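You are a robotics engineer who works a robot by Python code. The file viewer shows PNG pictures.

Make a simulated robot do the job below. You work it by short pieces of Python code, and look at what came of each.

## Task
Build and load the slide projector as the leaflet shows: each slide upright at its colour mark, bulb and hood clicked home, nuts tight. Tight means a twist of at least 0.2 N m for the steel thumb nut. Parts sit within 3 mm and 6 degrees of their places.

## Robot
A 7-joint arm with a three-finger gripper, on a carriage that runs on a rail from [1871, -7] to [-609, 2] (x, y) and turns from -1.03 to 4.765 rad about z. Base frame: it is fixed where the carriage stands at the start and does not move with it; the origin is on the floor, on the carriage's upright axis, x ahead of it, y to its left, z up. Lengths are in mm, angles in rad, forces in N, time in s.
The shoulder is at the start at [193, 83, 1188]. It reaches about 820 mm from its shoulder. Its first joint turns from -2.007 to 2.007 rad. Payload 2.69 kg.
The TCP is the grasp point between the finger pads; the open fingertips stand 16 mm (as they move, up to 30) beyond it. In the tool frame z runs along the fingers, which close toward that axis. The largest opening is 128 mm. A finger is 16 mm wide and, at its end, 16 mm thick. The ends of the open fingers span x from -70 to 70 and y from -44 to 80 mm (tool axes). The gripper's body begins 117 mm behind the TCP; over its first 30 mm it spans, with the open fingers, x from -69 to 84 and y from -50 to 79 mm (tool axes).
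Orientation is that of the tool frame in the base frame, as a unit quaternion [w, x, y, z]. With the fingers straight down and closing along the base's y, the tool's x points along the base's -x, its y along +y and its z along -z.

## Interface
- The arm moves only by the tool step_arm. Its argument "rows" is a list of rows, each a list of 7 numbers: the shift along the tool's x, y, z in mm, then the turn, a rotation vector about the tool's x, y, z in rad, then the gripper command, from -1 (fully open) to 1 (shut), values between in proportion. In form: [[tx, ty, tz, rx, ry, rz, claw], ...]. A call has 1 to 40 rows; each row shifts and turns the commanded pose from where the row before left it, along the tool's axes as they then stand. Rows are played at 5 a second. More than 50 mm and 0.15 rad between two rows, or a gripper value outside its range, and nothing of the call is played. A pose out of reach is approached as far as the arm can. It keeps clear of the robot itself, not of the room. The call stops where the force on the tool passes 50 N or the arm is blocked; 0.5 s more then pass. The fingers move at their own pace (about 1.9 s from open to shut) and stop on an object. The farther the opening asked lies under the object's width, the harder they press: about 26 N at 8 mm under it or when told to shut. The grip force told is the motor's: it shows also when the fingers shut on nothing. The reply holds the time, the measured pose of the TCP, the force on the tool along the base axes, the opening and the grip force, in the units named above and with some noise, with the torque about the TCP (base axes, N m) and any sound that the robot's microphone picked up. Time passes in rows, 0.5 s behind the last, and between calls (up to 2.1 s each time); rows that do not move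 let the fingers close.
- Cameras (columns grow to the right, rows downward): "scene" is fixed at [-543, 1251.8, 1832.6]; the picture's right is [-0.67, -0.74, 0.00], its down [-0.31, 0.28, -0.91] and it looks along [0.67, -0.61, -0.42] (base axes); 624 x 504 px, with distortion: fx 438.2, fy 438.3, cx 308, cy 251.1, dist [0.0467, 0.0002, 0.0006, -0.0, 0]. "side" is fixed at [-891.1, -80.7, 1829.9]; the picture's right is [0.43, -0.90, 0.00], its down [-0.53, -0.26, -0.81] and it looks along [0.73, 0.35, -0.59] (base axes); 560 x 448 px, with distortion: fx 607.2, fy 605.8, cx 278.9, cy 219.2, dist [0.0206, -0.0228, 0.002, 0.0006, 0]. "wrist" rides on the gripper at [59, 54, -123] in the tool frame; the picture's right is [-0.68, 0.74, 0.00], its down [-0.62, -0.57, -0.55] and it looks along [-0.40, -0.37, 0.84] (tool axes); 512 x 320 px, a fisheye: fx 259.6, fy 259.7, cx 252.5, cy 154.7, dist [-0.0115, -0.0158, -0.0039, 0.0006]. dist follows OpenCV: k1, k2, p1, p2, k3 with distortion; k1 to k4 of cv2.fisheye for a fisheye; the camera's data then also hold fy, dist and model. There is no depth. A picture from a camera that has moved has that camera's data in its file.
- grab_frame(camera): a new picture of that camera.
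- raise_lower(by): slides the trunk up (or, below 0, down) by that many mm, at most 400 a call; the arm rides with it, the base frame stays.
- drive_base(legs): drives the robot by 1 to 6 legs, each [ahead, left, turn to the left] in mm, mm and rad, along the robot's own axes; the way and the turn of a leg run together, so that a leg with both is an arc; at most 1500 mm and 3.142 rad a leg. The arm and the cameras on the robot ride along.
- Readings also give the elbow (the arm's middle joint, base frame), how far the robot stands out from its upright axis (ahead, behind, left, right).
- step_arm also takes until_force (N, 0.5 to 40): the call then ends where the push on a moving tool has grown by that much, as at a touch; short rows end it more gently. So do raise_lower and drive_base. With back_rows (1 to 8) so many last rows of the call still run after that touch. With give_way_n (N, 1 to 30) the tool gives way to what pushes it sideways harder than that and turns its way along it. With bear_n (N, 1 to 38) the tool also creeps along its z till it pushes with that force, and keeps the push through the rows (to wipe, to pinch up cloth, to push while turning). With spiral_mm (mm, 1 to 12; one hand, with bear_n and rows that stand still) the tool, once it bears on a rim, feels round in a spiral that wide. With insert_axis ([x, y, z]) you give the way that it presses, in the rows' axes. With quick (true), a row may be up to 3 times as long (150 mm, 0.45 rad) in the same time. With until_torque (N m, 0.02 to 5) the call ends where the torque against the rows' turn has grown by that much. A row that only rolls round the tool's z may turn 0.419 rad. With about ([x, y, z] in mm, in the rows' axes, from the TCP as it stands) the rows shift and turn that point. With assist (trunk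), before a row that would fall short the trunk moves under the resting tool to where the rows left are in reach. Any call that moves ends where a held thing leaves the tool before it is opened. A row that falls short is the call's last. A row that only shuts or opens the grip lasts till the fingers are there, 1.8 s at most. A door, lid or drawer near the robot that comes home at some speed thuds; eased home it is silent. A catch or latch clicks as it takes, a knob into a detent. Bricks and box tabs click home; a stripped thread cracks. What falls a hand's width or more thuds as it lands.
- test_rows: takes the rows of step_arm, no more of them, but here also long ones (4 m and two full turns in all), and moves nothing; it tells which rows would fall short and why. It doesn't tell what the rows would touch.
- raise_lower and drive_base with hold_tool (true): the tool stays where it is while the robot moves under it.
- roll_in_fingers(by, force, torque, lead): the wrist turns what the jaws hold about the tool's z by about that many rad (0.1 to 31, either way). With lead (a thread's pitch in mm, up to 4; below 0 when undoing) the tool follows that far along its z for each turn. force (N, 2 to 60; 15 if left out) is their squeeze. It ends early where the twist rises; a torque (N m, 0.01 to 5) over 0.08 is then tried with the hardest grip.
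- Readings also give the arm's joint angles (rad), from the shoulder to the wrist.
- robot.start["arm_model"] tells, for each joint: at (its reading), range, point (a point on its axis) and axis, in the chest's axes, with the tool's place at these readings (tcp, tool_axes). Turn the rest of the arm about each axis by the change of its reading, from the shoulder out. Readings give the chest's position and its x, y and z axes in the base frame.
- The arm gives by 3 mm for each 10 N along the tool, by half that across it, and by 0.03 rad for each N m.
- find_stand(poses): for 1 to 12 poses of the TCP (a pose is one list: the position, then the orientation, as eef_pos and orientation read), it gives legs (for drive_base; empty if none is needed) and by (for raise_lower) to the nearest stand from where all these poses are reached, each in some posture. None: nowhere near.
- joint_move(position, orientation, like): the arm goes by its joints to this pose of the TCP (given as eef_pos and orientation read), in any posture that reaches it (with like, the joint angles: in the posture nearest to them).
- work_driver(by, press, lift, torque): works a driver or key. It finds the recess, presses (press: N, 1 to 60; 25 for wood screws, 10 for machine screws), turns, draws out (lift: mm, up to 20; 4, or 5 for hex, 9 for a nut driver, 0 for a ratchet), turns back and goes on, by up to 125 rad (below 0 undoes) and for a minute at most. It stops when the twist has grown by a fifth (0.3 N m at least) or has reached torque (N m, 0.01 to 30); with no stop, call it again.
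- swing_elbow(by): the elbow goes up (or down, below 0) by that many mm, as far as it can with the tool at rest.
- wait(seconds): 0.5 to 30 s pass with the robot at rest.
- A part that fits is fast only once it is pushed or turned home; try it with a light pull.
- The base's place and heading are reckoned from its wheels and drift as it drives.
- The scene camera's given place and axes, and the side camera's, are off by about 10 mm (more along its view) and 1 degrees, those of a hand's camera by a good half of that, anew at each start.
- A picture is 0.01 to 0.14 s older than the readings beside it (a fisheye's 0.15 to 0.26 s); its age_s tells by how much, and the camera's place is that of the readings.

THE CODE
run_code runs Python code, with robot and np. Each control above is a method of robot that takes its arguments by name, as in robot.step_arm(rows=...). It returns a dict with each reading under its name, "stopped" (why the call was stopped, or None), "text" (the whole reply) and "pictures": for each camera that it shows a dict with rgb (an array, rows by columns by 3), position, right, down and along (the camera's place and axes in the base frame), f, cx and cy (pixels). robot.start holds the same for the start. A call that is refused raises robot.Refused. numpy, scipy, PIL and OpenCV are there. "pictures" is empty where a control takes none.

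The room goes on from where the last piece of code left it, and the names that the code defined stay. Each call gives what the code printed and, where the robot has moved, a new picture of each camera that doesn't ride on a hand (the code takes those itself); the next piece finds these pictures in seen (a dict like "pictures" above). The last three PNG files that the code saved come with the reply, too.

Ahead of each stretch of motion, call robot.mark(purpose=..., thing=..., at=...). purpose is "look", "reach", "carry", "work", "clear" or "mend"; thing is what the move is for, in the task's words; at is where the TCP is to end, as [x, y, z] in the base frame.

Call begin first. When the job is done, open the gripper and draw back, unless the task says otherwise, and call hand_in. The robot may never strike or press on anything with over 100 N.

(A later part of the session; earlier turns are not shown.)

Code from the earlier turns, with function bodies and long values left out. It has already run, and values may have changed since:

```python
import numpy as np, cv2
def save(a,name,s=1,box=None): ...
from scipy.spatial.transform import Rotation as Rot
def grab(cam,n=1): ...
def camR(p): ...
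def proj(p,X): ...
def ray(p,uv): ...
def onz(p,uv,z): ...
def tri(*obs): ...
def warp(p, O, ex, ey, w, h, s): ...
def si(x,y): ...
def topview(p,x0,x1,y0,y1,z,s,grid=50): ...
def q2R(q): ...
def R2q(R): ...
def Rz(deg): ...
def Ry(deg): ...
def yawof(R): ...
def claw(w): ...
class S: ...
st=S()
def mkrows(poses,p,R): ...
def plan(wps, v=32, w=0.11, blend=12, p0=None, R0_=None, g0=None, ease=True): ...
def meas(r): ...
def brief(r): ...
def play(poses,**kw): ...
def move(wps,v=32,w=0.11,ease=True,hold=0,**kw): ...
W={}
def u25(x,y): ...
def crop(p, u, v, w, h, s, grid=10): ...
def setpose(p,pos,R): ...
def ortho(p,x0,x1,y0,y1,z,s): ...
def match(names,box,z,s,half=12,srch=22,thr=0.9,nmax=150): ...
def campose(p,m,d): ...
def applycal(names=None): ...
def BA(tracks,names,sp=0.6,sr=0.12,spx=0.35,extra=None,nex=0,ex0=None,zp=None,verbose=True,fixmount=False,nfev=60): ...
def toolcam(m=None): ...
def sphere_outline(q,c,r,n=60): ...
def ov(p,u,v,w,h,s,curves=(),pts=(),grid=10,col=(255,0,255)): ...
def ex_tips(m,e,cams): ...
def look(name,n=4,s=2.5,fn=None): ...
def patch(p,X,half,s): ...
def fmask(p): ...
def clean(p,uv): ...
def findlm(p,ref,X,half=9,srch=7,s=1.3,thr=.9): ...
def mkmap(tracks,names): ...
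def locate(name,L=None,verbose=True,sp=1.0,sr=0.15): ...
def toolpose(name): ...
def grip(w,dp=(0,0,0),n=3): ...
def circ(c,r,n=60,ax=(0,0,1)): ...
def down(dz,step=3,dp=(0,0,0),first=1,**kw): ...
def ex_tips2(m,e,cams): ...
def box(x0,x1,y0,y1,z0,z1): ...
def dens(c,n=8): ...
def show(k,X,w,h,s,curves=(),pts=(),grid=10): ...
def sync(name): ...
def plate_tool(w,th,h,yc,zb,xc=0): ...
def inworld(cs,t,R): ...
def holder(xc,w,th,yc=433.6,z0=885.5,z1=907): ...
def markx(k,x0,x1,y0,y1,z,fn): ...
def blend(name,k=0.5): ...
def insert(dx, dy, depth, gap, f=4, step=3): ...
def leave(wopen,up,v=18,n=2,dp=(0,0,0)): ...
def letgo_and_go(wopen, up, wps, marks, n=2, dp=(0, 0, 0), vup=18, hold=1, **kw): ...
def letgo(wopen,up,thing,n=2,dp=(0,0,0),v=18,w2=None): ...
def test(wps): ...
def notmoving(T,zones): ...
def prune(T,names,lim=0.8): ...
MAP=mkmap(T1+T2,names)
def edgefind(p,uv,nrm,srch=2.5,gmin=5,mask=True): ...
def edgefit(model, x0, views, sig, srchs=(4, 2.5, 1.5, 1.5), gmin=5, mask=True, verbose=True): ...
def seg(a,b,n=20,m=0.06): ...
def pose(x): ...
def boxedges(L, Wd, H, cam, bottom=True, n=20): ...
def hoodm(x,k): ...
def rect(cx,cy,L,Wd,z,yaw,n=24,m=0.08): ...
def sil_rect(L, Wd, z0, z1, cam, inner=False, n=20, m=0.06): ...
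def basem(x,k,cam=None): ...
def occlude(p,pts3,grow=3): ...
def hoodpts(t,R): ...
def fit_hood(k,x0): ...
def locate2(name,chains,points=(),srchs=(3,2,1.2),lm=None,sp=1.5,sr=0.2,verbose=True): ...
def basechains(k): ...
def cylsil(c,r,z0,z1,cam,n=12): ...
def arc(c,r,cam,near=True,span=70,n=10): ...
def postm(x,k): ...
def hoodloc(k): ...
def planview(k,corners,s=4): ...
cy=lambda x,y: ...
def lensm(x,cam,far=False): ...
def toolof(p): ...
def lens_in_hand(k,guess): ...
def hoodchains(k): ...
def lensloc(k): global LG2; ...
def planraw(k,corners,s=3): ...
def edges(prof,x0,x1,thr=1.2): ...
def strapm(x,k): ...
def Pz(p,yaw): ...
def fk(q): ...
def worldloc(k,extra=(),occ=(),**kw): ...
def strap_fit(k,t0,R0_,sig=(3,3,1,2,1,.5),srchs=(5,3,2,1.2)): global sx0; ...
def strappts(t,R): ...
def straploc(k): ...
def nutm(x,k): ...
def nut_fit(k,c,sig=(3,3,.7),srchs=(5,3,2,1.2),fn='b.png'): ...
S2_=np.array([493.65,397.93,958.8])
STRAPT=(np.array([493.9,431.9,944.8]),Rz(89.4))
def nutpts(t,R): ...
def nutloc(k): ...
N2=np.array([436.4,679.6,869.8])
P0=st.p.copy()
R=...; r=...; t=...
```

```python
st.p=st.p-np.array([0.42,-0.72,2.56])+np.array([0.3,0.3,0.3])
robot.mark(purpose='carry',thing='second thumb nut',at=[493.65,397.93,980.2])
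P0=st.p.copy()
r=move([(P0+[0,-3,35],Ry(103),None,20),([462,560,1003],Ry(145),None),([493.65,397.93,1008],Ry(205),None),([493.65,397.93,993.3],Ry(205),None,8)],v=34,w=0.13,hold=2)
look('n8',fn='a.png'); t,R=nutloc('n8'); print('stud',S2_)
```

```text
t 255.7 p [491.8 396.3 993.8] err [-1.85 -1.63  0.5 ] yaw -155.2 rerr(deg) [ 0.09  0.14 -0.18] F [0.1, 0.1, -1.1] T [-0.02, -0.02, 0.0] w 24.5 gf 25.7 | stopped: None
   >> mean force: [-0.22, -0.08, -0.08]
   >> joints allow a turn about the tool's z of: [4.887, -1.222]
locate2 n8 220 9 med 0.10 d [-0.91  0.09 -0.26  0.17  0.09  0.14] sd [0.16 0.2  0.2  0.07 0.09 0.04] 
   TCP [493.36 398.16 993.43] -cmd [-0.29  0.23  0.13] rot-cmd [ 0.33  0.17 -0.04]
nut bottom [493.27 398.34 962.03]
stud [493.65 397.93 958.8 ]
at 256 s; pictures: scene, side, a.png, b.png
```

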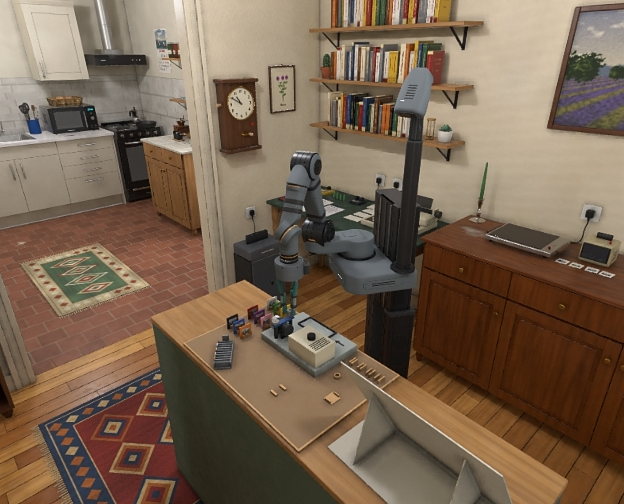

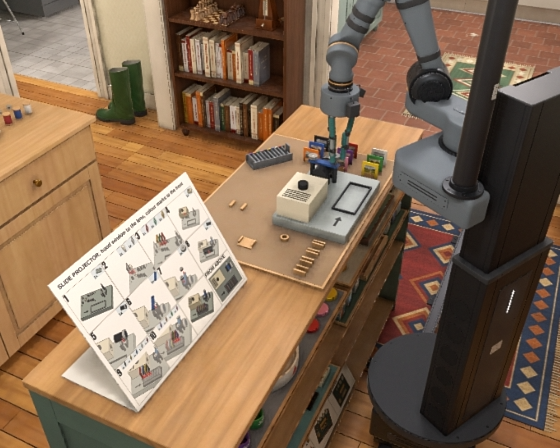

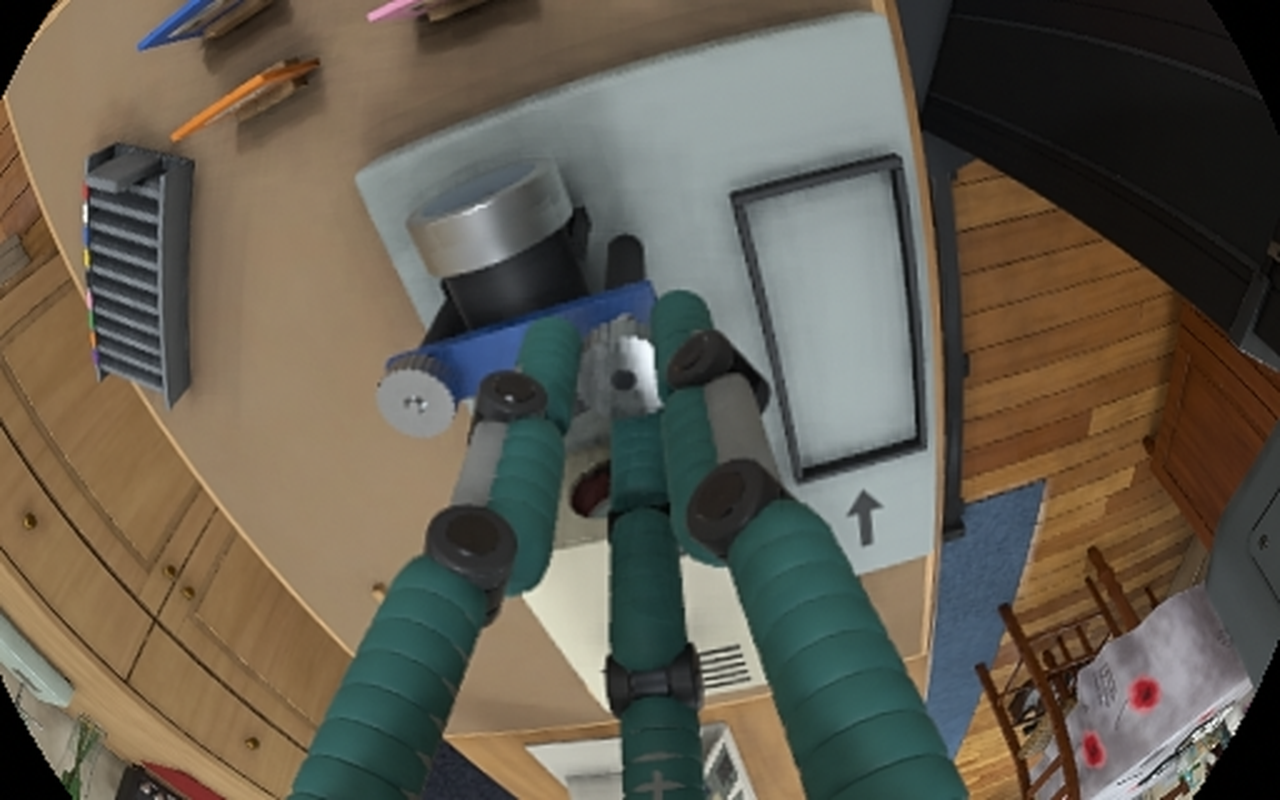

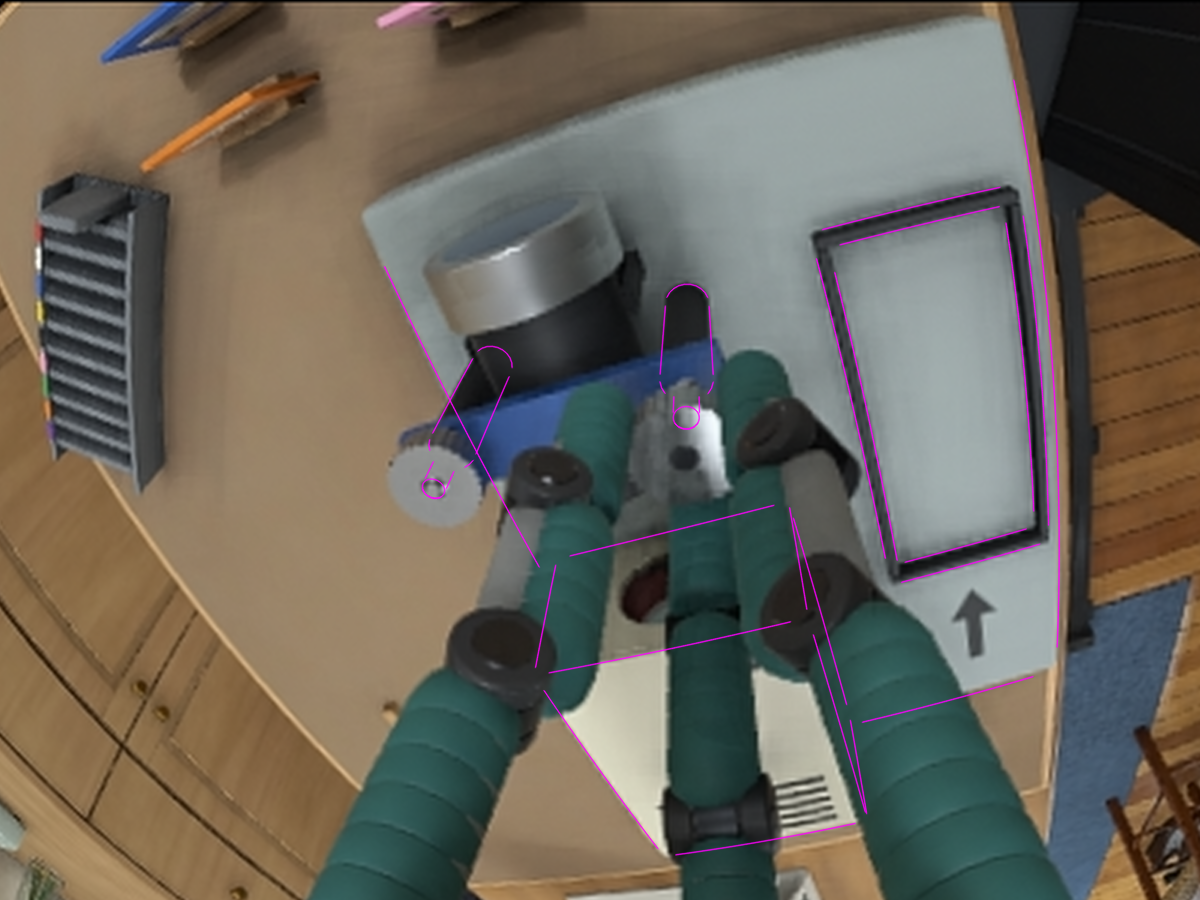

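```python
r=insert(0.3,-0.3,14,4.0,f=3.5,step=1.5)
print(r['text'])
look('n9',fn='a.png'); t,R=nutloc('n9')
```

```text
t 258.5 p [493.5 397.9 980.4] err [-0.45  0.27  1.1 ] yaw -155.2 rerr(deg) [ 0.    0.   -0.18] F [0.8, -0.6, 0.3] T [-0.01, -0.07, -0.02] w 24.5 gf 25.7 | stopped: stopped in row 10: the force on the tool changed by as much as was asked; the commanded pose now lies on the row's line, as far along as the tool got
   >> joints allow a turn about the tool's z of: [4.712, -1.222]
   >> stopped in row 10: the force on the tool changed by as much as was asked; the commanded pose now lies on the row's line, as far along as the tool got
time: 258.5
eef_pos: [493.5, 397.9, 980.4]
orientation: [0.0, 0.977, 0.215, 0.0]
force: [0.8, -0.6, 0.3]
ft_torque: [-0.01, -0.07, -0.02]
grip_width: 24.5
grip_force: 25.7
joint angles: [0.241, -1.175, 0.33, 2.389, -0.127, 0.489, -1.698]
elbow: [542.6, 280.9, 1457.7]
joints allow a turn about the tool's z of: [4.712, -1.222]
trunk travel left (down, up): [-815.0, 175.0]
robot x, y, heading: [461.0, -4.7, 1.064]
stands out: [885.0, 722.0, 1182.0, 1479.0]
chest position: [462.6, -2.4, 1197.2]
chest axes: [[0.4838, 0.8752, 0.0], [-0.8752, 0.4838, 0.0001], [0.0001, 0.0, 1.0]]
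stopped in row 10: the force on the tool changed by as much as was asked; the commanded pose now lies on the row's line, as far along as the tool got
locate2 n9 222 8 med 0.11 d [-0.45 -1.3  -0.26  0.09  0.11  0.12] sd [0.15 0.17 0.18 0.07 0.09 0.04] 
   TCP [493.53 397.68 978.83] -cmd [ 0.03 -0.22 -1.57] rot-cmd [0.26 0.03 0.13]
nut bottom [493.52 397.82 947.43]
at 258 s; pictures: scene, side, a.png, b.png
```

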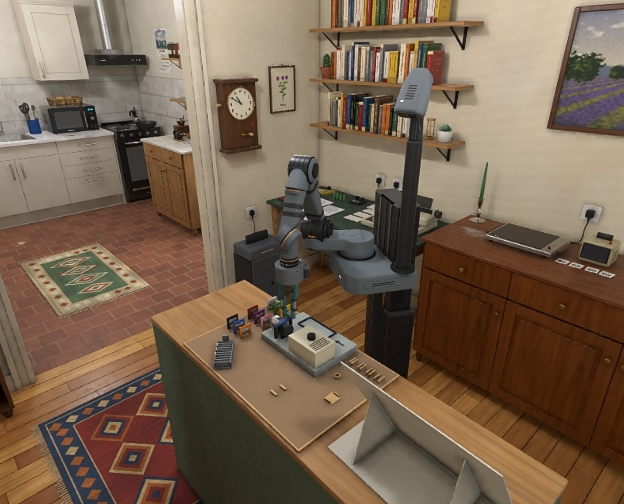

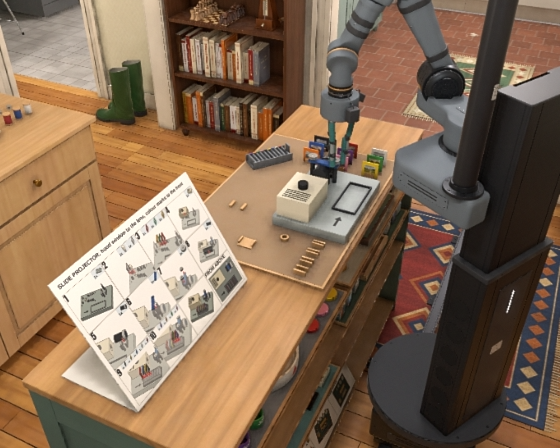

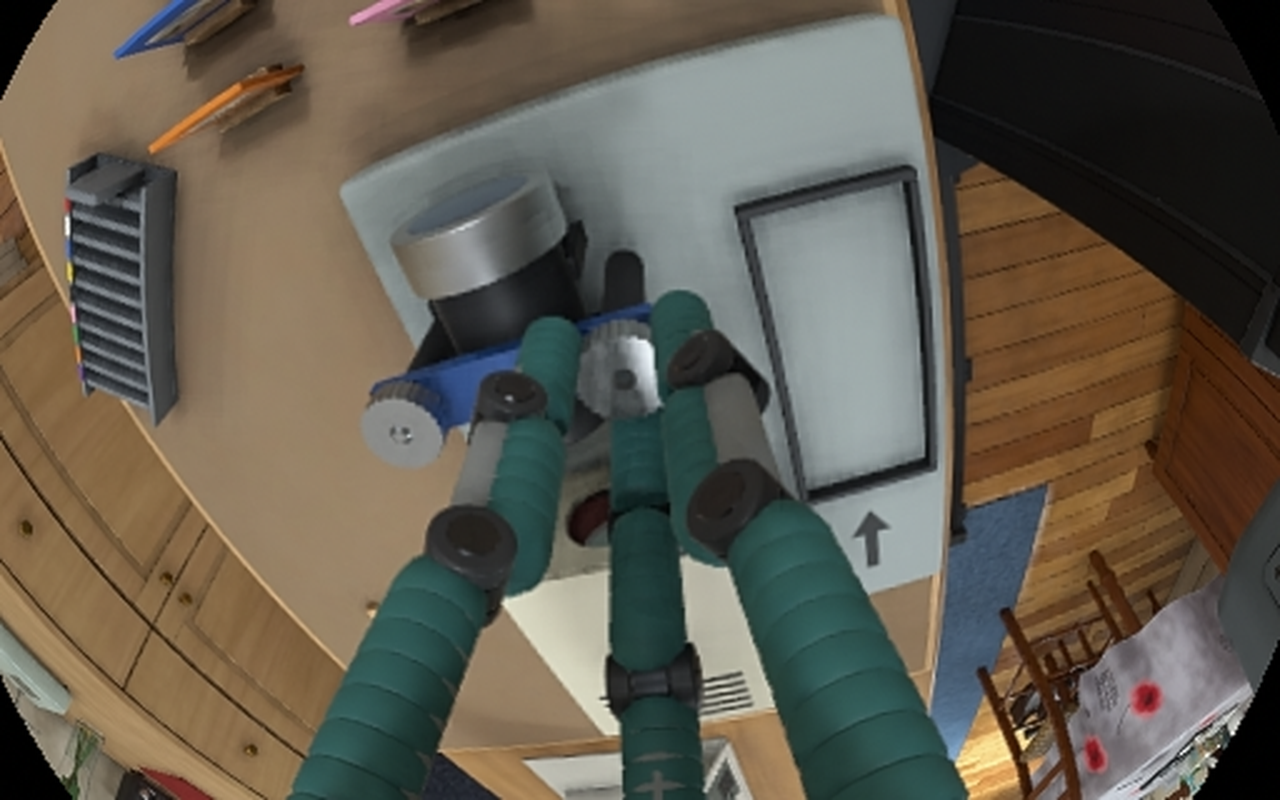

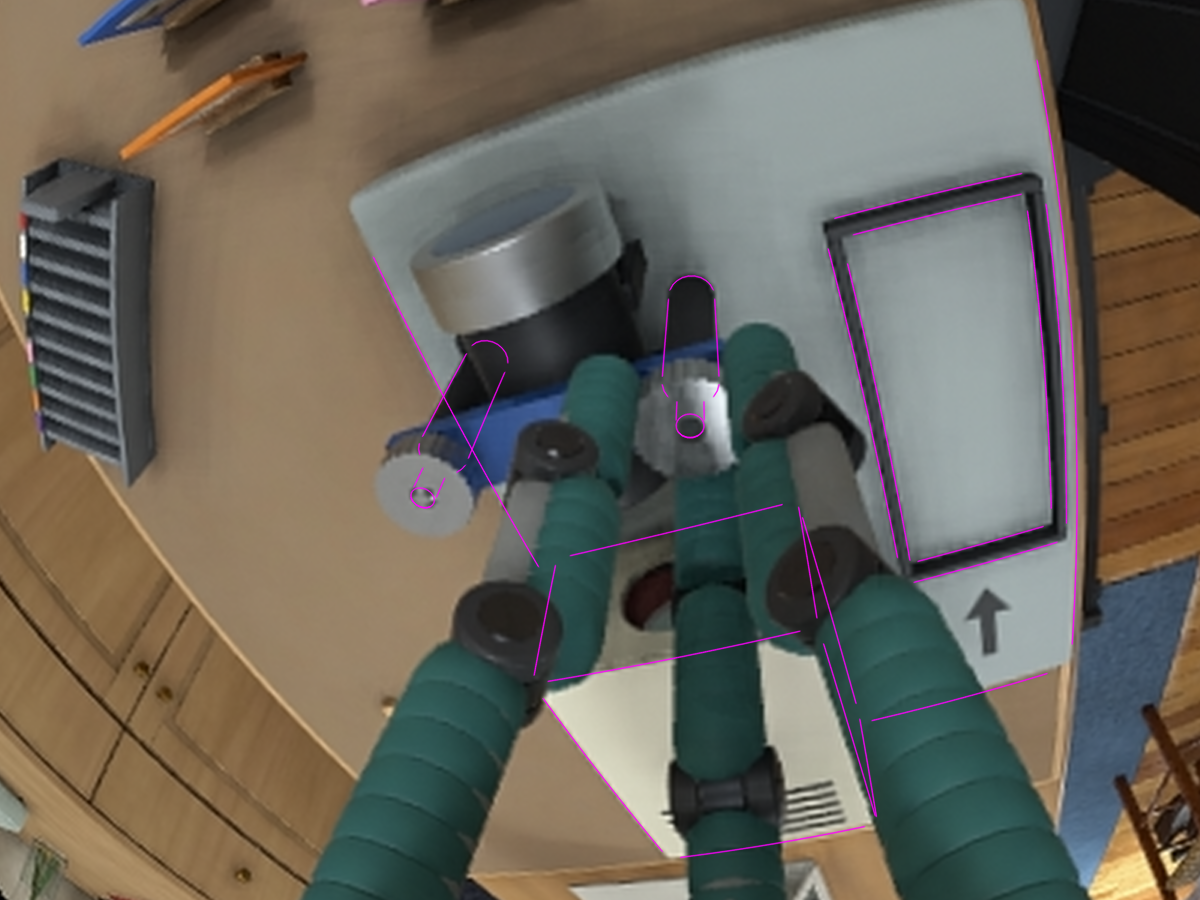

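```python
W['n9'].pop('fm',None); t,R=toolpose('n9'); rel=nut_fit('n9',t+R@[0,0,18.5],sig=(1.5,1.5,1.5),srchs=(3,2,1.2))
robot.mark(purpose='work',thing='second thumb nut',at=[493.65,397.93,976.3])
r=robot.roll_in_fingers(by=31,force=15,torque=0.3,lead=1.0); print(r['text'])
st.p,st.R=meas(r); st.g=claw(r['grip_width'])
look('n10',fn='a.png'); t,R=nutloc('n10'); W['n10'].pop('fm',None); nut_fit('n10',[493.65,397.93,957.8],fn='c.png')
```

```text
fit [493.37 398.03 960.41  12.76   9.23   2.83] n 21 med 0.12 
  sd [0.57 0.35 1.06 0.05 0.05 0.05]
nut top rel. TCP (base axes) [ -0.17   0.35 -18.42] tool [-0.03 -0.31 18.42]
time: 321.6
eef_pos: [493.2, 399.3, 978.5]
orientation: [0.003, 0.627, 0.779, -0.011]
force: [0.5, 0.3, 0.6]
mean force: [0.02, -0.29, -0.63]
ft_torque: [0.02, -0.01, -0.03]
grip_width: 36.6
grip_force: 0.0
joint angles: [-0.164, -0.565, 0.237, 2.571, -0.059, 0.408, 3.005]
elbow: [522.8, 296.3, 1468.9]
trunk travel left (down, up): [-815.0, 175.0]
robot x, y, heading: [461.0, -4.7, 1.064]
stands out: [885.0, 722.0, 1182.0, 1479.0]
chest position: [462.6, -2.3, 1196.8]
chest axes: [[0.4838, 0.8752, 0.0], [-0.8752, 0.4838, 0.0], [0.0, 0.0, 1.0]]
fingers rolled: 8.273
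strokes: 10
locate2 n10 141 1 med 0.15 d [-1.66 -2.61 -1.81 -0.11  0.32 -0.29] sd [0.19 0.21 0.24 0.1  0.09 0.07] 
   TCP [492.67 397.84 976.7 ] -cmd [-0.53 -1.46 -1.8 ] rot-cmd [-0.19  0.53 -0.25]
nut bottom [492.09 397.08 945.32]
fit [491.92 396.51 957.71  12.75   9.22   2.83] n 36 med 0.21 
  sd [0.23 0.36 0.6  0.05 0.05 0.05]
nut top rel. TCP (base axes) [ -0.75  -1.33 -18.99] tool [-0.77 -0.58 19.03]
at 322 s; pictures: scene, side, a.png, b.png, c.png
```

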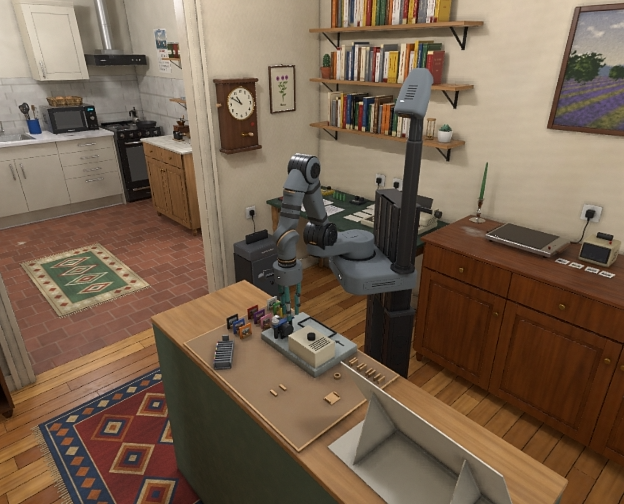

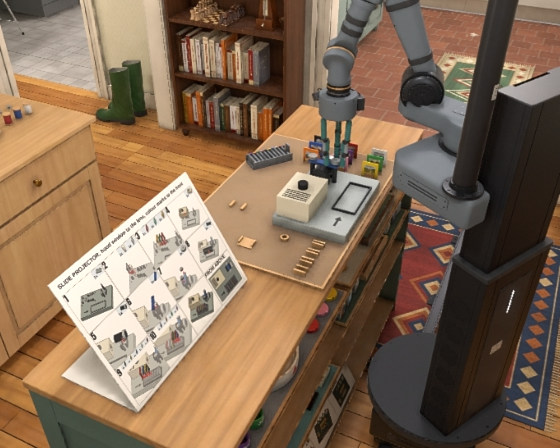

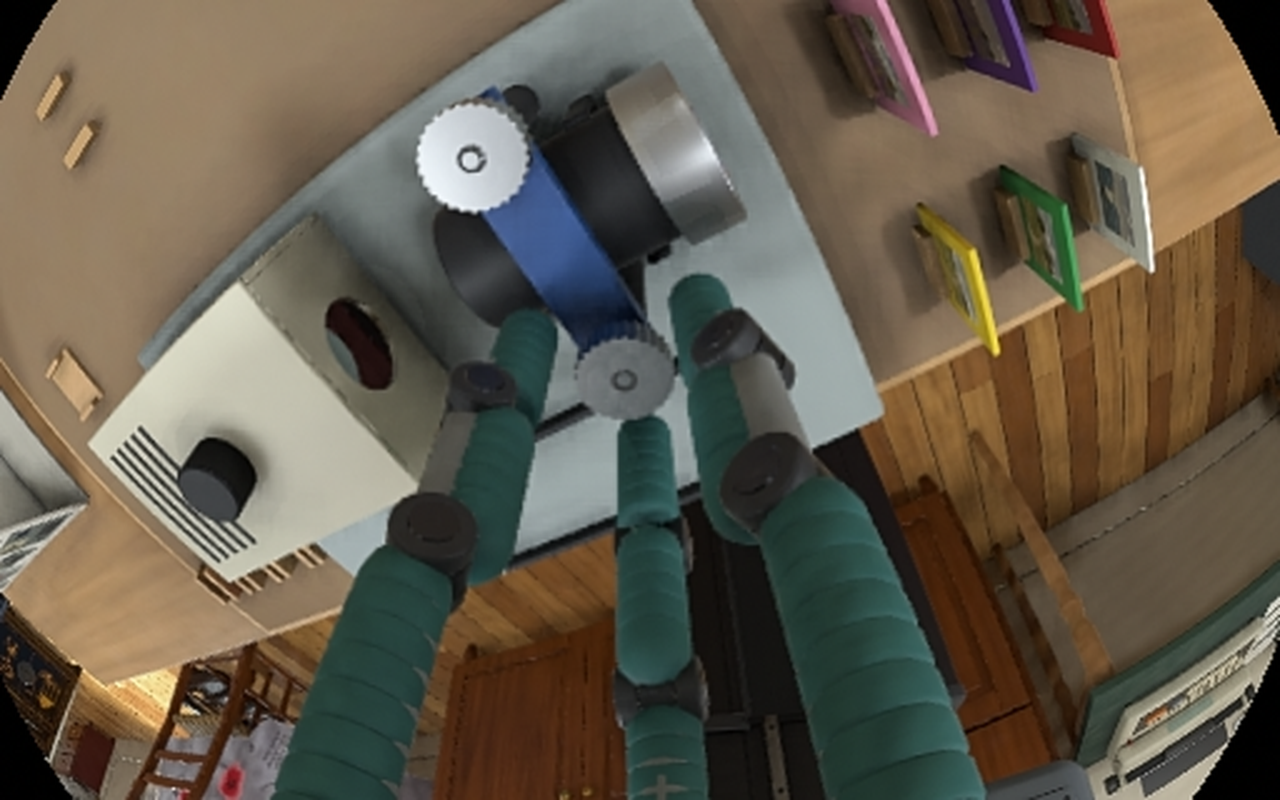

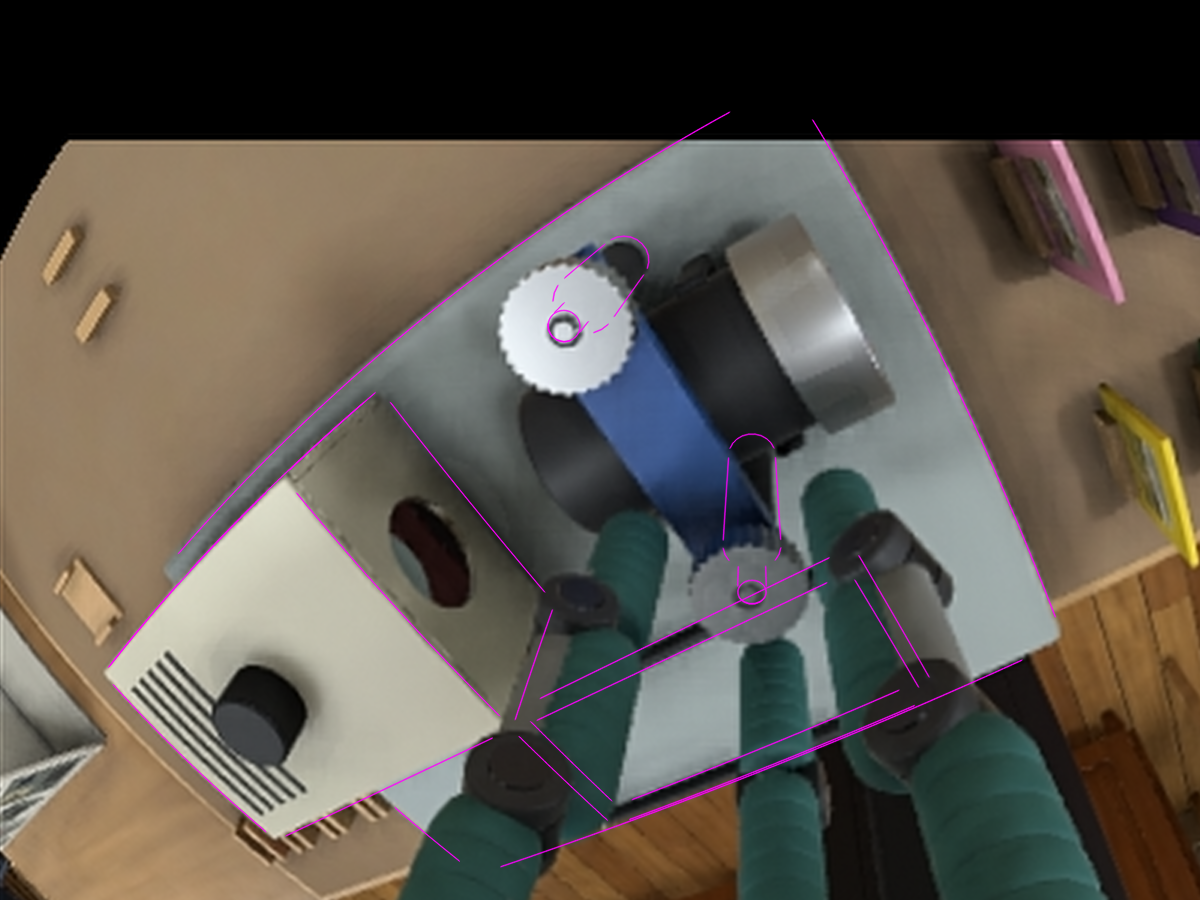

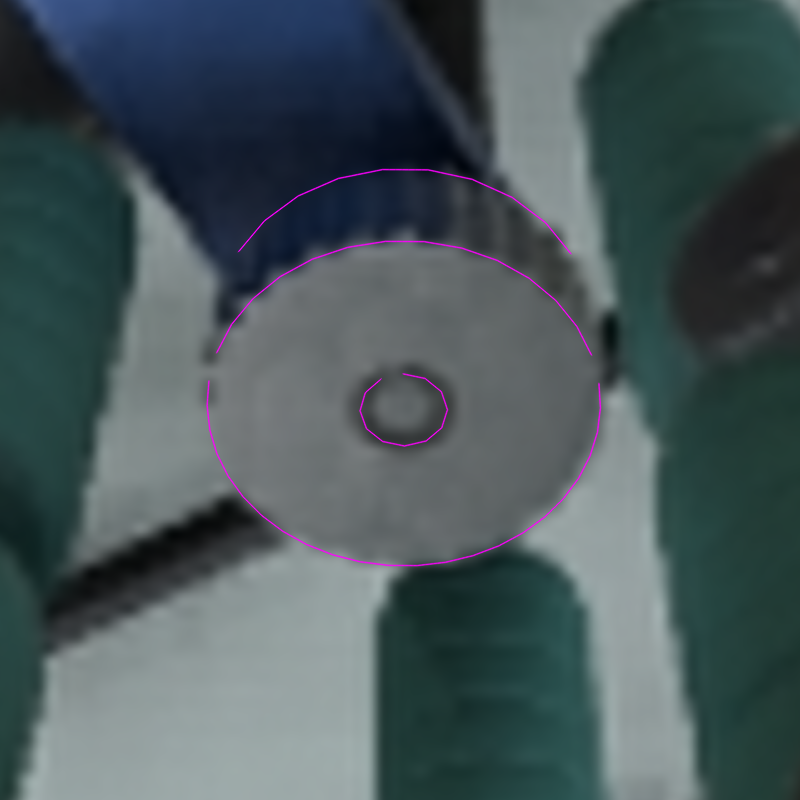

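```python
print({k:v for k,v in r.items() if k not in('text','pictures')})
print('tool z', st.R[:,2], 'yaw',yawof(st.R))
p=W['n10']
for sr in (0.2,0.4):
    t,R=worldloc('n10',occ=[nutpts(*toolpose('n10')),strappts(*STRAPT)],srchs=(2,1.5,1.2),lm=MAP,sr=sr)
    p.pop('fm',None)
    nut_fit('n10',[494.3,465.8,957.8],sig=(.3,.3,3),fn='a.png'); nut_fit('n10',[493.65,397.93,959.8],sig=(.3,.3,3),fn='b.png')
print(R[:,2])
```

```text
{'stopped': None, 'time': 321.6, 'eef_pos': [493.2, 399.3, 978.5], 'orientation': [0.003, 0.627, 0.779, -0.011], 'force': [0.5, 0.3, 0.6], 'mean force': [0.02, -0.29, -0.63], 'ft_torque': [0.02, -0.01, -0.03], 'grip_width': 36.6, 'grip_force': 0.0, 'joint angles': [-0.164, -0.565, 0.237, 2.571, -0.059, 0.408, 3.005], 'elbow': [522.8, 296.3, 1468.9], 'trunk travel left (down, up)': [-815.0, 175.0], 'robot x, y, heading': [461.0, -4.7, 1.064], 'stands out': [885.0, 722.0, 1182.0, 1479.0], 'chest position': [462.6, -2.3, 1196.8], 'chest axes': [[0.4838, 0.8752, 0.0], [-0.8752, 0.4838, 0.0], [0.0, 0.0, 1.0]], 'fingers rolled': 8.273, 'strokes': 10}
tool z [-0.01 -0.02 -1.  ] yaw -77.65964980994079
locate2 n10 140 2 med 0.14 d [-1.63 -2.6  -1.66 -0.08  0.29 -0.28] sd [0.2  0.22 0.25 0.09 0.09 0.07] 
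   TCP [492.69 397.85 976.86] -cmd [-0.51 -1.45 -1.64] rot-cmd [-0.17  0.49 -0.24]
fit [493.98 465.2  959.22  12.71   9.23   2.84] n 42 med 0.32 
  sd [0.23 0.13 0.66 0.05 0.05 0.05]
nut top rel. TCP (base axes) [  1.29  67.35 -17.64] tool [65.91 15.76 16.  ]
fit [493.33 398.01 961.17  12.75   9.22   2.83] n 28 med 0.29 
  sd [0.2  0.25 0.5  0.05 0.05 0.05]
nut top rel. TCP (base axes) [  0.64   0.16 -15.69] tool [ 0.33  1.01 15.67]
locate2 n10 150 1 med 0.15 d [-1.56 -2.58 -1.97 -0.13  0.4  -0.28] sd [0.2  0.25 0.25 0.11 0.1  0.08] 
   TCP [492.77 397.87 976.55] -cmd [-0.43 -1.43 -1.95] rot-cmd [-0.21  0.6  -0.24]
fit [494.1  465.27 959.    12.73   9.23   2.83] n 36 med 0.27 
  sd [0.24 0.14 0.67 0.05 0.05 0.05]
nut top rel. TCP (base axes) [  1.33  67.4  -17.55] tool [65.95 15.85 15.86]
fit [493.35 398.02 960.71  12.75   9.23   2.83] n 30 med 0.33 
  sd [0.19 0.25 0.49 0.05 0.05 0.05]
nut top rel. TCP (base axes) [  0.58   0.15 -15.84] tool [ 0.34  0.99 15.82]
[-0.02 -0.02 -1.  ]
at 322 s; pictures: a.png, b.png
```

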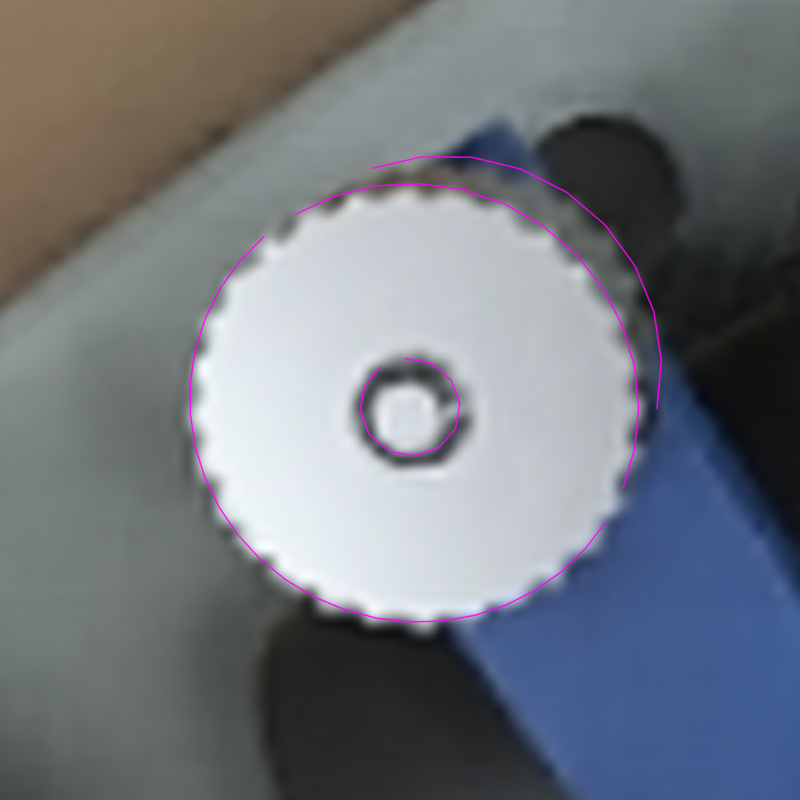

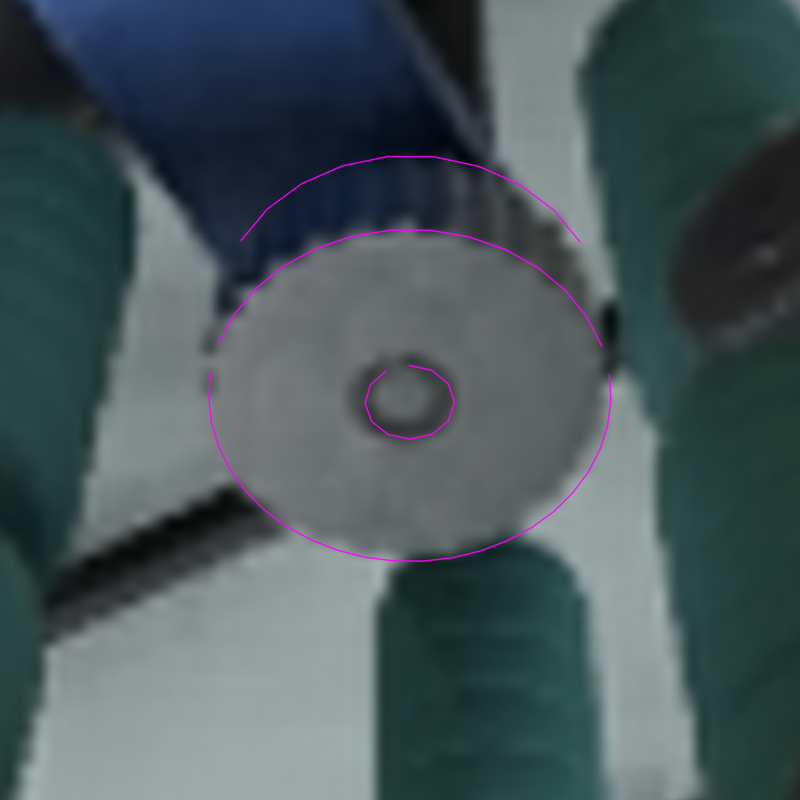

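```python
robot.mark(purpose='work',thing='second thumb nut',at=[493.65,397.93,977])
c=st.p+st.R@[0.06,0.18,22]; P1=c+[0,0,22.3]; y0=yawof(st.R)
def rollposes(P,ya,yb,g,step=0.40):
    n=int(np.ceil(abs(np.radians(yb-ya))/step)); return [(P,Ry(ya+(yb-ya)*(i+1)/n),g) for i in range(n)]
ps=[(P1,Ry(y0+6),claw(36.6))]+rollposes(P1,y0+6,215,claw(36.6))
rows=mkrows(ps,st.p,st.R)
for q in rows[1:]: q[0]=q[1]=q[2]=q[3]=q[4]=0.0
print(np.round(rows[:3],3)); print(robot.test_rows(rows=rows)['text'])
```

```text
[[-0.35 -0.12 -0.29 -0.01  0.02 -0.1   0.43]
 [ 0.    0.    0.    0.    0.   -0.39  0.43]
 [ 0.    0.    0.    0.    0.   -0.39  0.43]]
every row is in reach
at 322 s; pictures: scene, side
```

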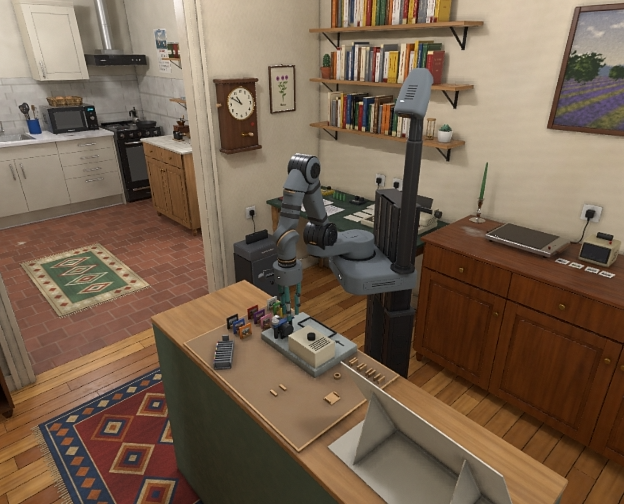

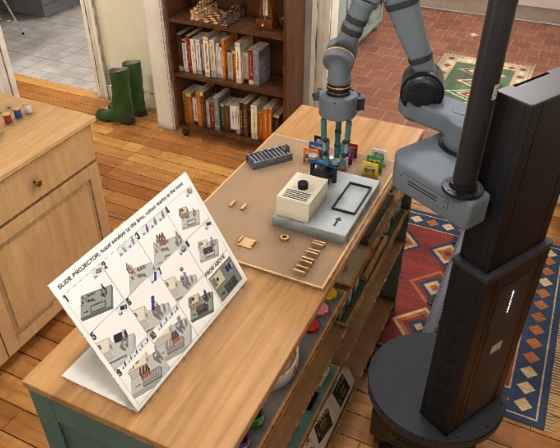

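```python
g=claw(36.6)
rows=[[0,0,0,0,0,-0.2,g]]+[[0,0,0,0,0,-0.38,g]]*12+[[0,0,0,0,0,-0.2,g]]+[[0,0,0,0,0,0,g]]
r=robot.step_arm(rows=rows); print(r['text']); st.p,st.R=meas(r); st.g=g
print(st.R[:,2],yawof(st.R))
look('n11',fn='a.png'); t,R=nutloc('n11'); W['n11'].pop('fm',None); nut_fit('n11',[493.65,397.93,959.5],sig=(.5,.5,2),fn='c.png')
```

```text
time: 325.0
eef_pos: [493.1, 398.5, 981.9]
orientation: [0.007, 0.974, 0.228, -0.007]
force: [-0.1, 0.7, -0.9]
ft_torque: [0.03, 0.01, -0.01]
grip_width: 36.6
grip_force: 0.0
joint angles: [0.344, -1.271, 0.367, 2.304, -0.105, 0.56, -1.785]
elbow: [552.6, 279.0, 1452.2]
joints allow a turn about the tool's z of: [4.887, -1.222]
trunk travel left (down, up): [-815.0, 175.0]
robot x, y, heading: [461.0, -4.7, 1.064]
stands out: [885.0, 722.0, 1182.0, 1479.0]
chest position: [462.1, -1.7, 1197.4]
chest axes: [[0.4838, 0.8752, 0.0001], [-0.8752, 0.4838, 0.0001], [0.0001, -0.0001, 1.0]]
[-0.01 -0.02 -1.  ] -153.65014678549795
locate2 n11 215 9 med 0.12 d [-0.98 -1.38 -0.66  0.16  0.01  0.31] sd [0.15 0.16 0.17 0.07 0.09 0.03] 
   TCP [494.42 399.25 979.26] -cmd [ 1.32  0.75 -2.64] rot-cmd [0.16 0.12 0.3 ]
nut bottom [494.03 398.8  947.87]
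fit [493.66 397.69 959.78  12.77   9.22   2.84] n 40 med 0.18 
  sd [0.38 0.15 0.64 0.05 0.05 0.05]
nut top rel. TCP (base axes) [ -0.76  -1.55 -19.49] tool [-1.03  0.91 19.51]
at 325 s; pictures: scene, side, a.png, b.png, c.png
```

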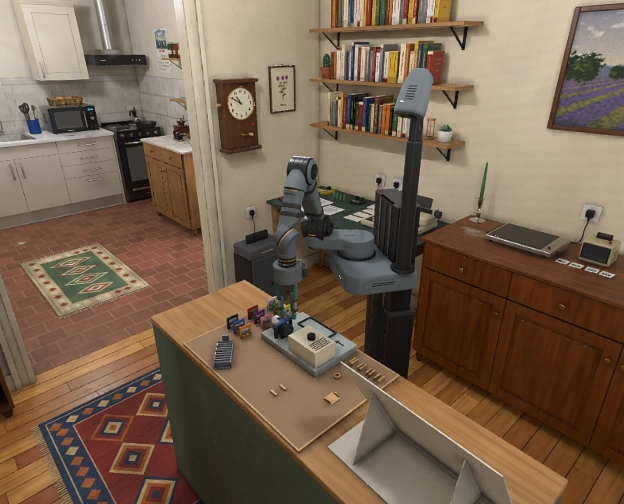

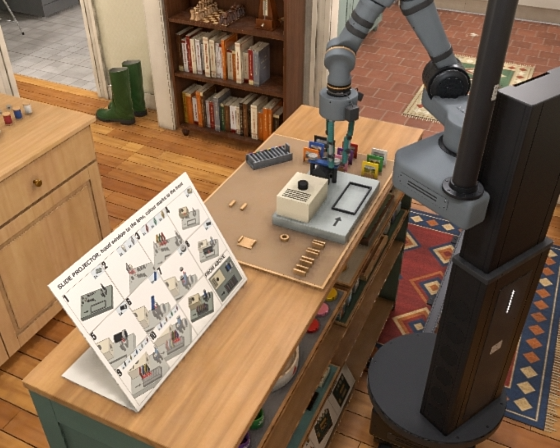

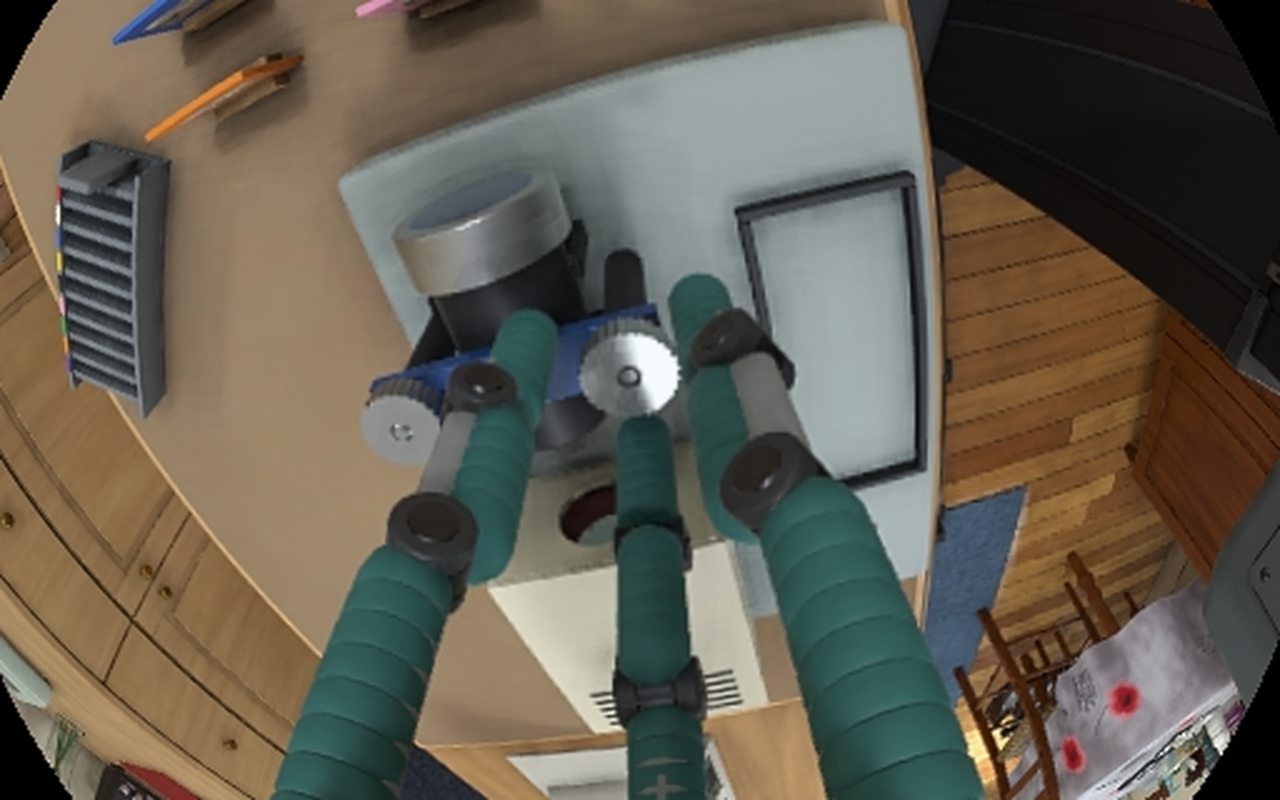

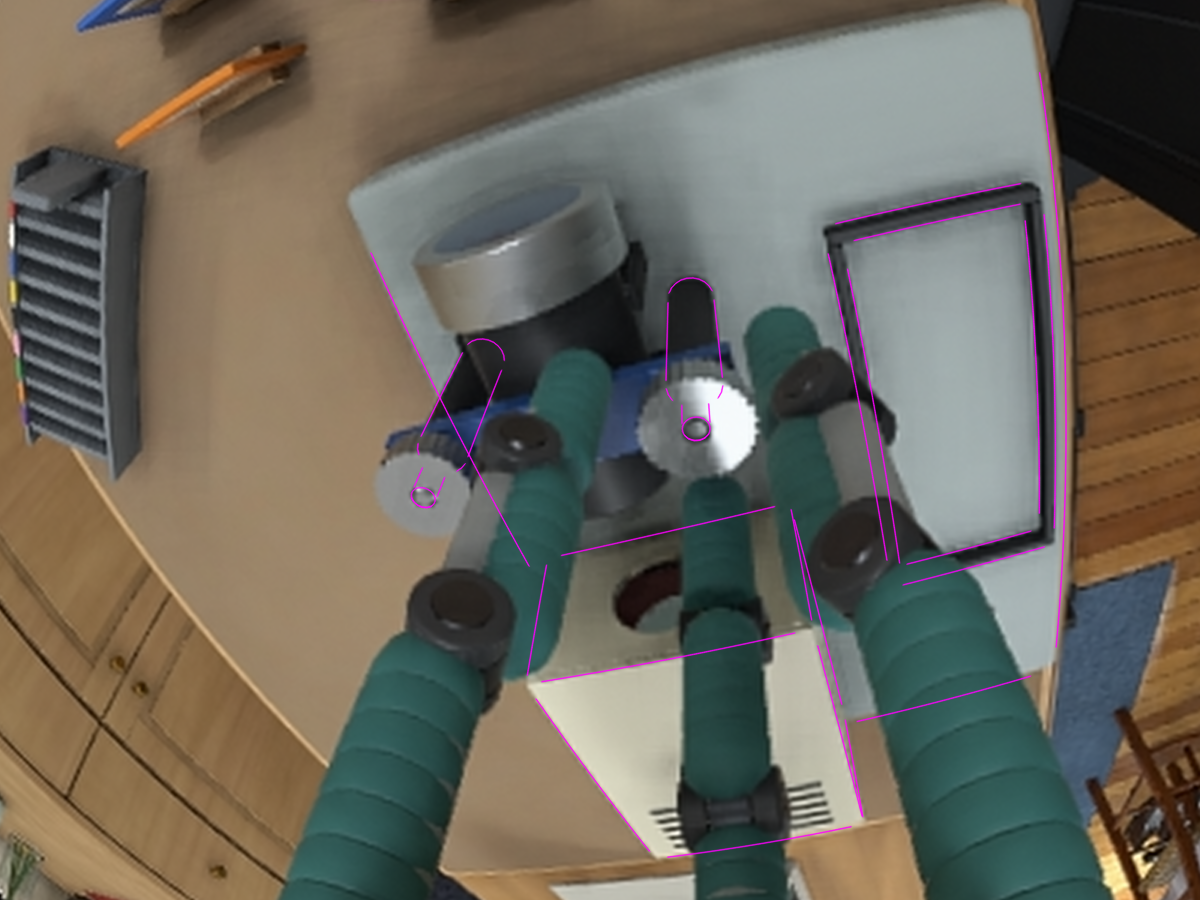

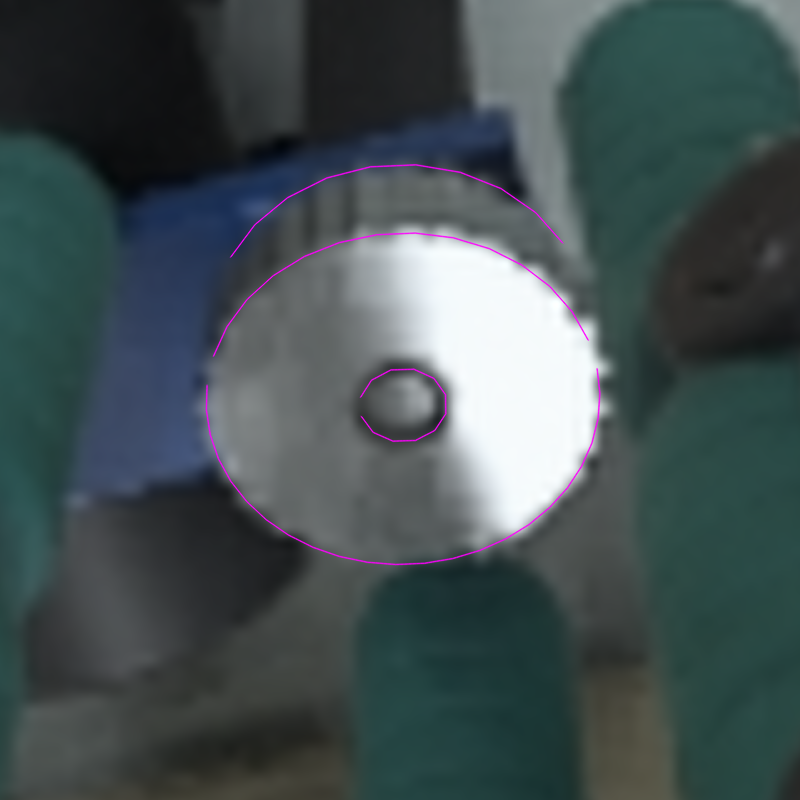

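```python
P1=st.p+np.array([-0.6,-1.1,-1.4]); ya=yawof(st.R)+360
r=play([(P1,Ry(ya),claw(30)),(P1,Ry(ya),claw(0)),(P1,Ry(ya),claw(0)),(P1,Ry(ya),claw(0))])
def roll(ds,g,hold=0,**kw):
    r=robot.step_arm(rows=[[0,0,0,0,0,float(d),g] for d in list(ds)+[0]*hold],**kw); st.last=r
    print(r['time'],r['eef_pos'],'yaw %.1f'%yawof(q2R(r['orientation'])),'F',r['force'],'T',r['ft_torque'],'w',r['grip_width'],r['grip_force'],'j7',r['joint angles'][6],r['stopped'],r.get('sound'))
    return r
r=roll([0.15]+[0.28]*15+[0.15],1.0,until_torque=0.15); print(r['text'])
```

```text
t 326.3 p [492.9 397.5 980.6] err [0.4 0.1 0.1] yaw -153.5 rerr(deg) [-0.33 -0.08  0.11] F [-2.6, -1.2, 0.2] T [0.0, 0.01, 0.0] w 24.4 gf 25.6 | stopped: None
   >> mean force: [-1.83, -1.42, 0.41]
   >> joints allow a turn about the tool's z of: [4.712, -1.222]
330.6 [492.7, 397.7, 978.3] yaw -51.3 F [0.5, -0.6, -2.7] T [0.03, 0.02, 0.01] w 24.4 25.8 j7 2.78 None None
time: 330.6
eef_pos: [492.7, 397.7, 978.3]
orientation: [-0.001, 0.433, 0.901, 0.0]
force: [0.5, -0.6, -2.7]
ft_torque: [0.03, 0.02, 0.01]
grip_width: 24.4
grip_force: 25.8
joint angles: [0.297, -1.239, 0.358, 2.36, -0.124, 0.489, 2.78]
elbow: [546.6, 280.7, 1457.7]
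joints allow a turn about the tool's z of: [0.175, -5.76]
trunk travel left (down, up): [-815.0, 175.0]
robot x, y, heading: [461.0, -4.7, 1.064]
stands out: [885.0, 722.0, 1182.0, 1479.0]
chest position: [462.8, -0.9, 1200.4]
chest axes: [[0.4838, 0.8752, -0.0002], [-0.8752, 0.4838, -0.0001], [0.0, 0.0003, 1.0]]
at 331 s; pictures: scene, side
```

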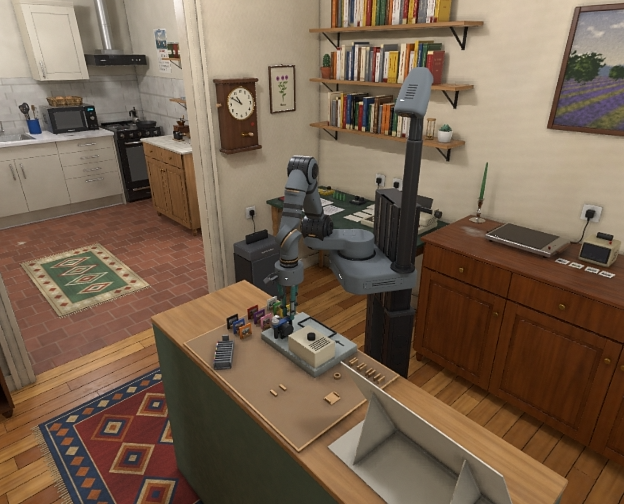

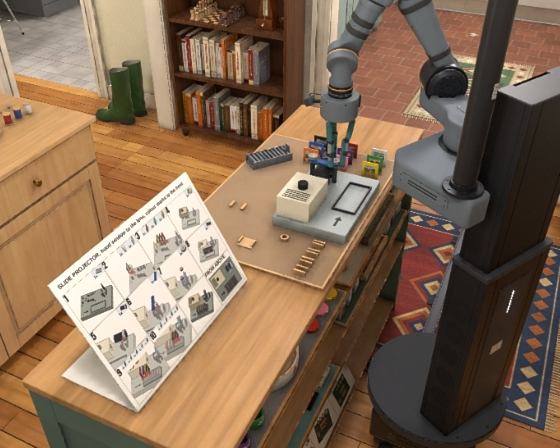

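```python
g=claw(36)
rows=[[0,0,0,0,0,0,g]]+[[0,0,0,0,0,-0.15,g]]+[[0,0,0,0,0,-0.3818,g]]*11+[[0,0,0,0,0,-0.15,g]]+[[0,0,0,0,0,0,g]]
r=robot.step_arm(rows=rows); st.p,st.R=meas(r); st.g=g; print(r['time'],r['eef_pos'],yawof(st.R),st.R[:,2],r['force'],r['stopped'])
look('n12',fn='a.png'); t,R=nutloc('n12'); W['n12'].pop('fm',None); rel=nut_fit('n12',[493.65,397.93,959.0],sig=(.5,.5,2),fn='c.png')
```

```text
335.0 [492.7, 397.1, 980.2] -153.76171073309996 [-0.01 -0.   -1.  ] [-0.6, -1.0, 0.1] None
locate2 n12 226 9 med 0.11 d [ 0.48 -1.28  2.43  0.13 -0.02  0.07] sd [0.14 0.16 0.17 0.06 0.08 0.03] 
   TCP [493.96 397.81 979.06] -cmd [ 1.26  0.71 -1.14] rot-cmd [0.18 0.01 0.19]
nut bottom [493.78 397.8  947.66]
fit [493.73 397.76 959.11  12.77   9.22   2.83] n 39 med 0.24 
  sd [0.37 0.17 0.66 0.05 0.05 0.05]
nut top rel. TCP (base axes) [ -0.23  -0.05 -19.95] tool [-0.12 -0.01 19.95]
at 335 s; pictures: scene, side, a.png, b.png, c.png
```

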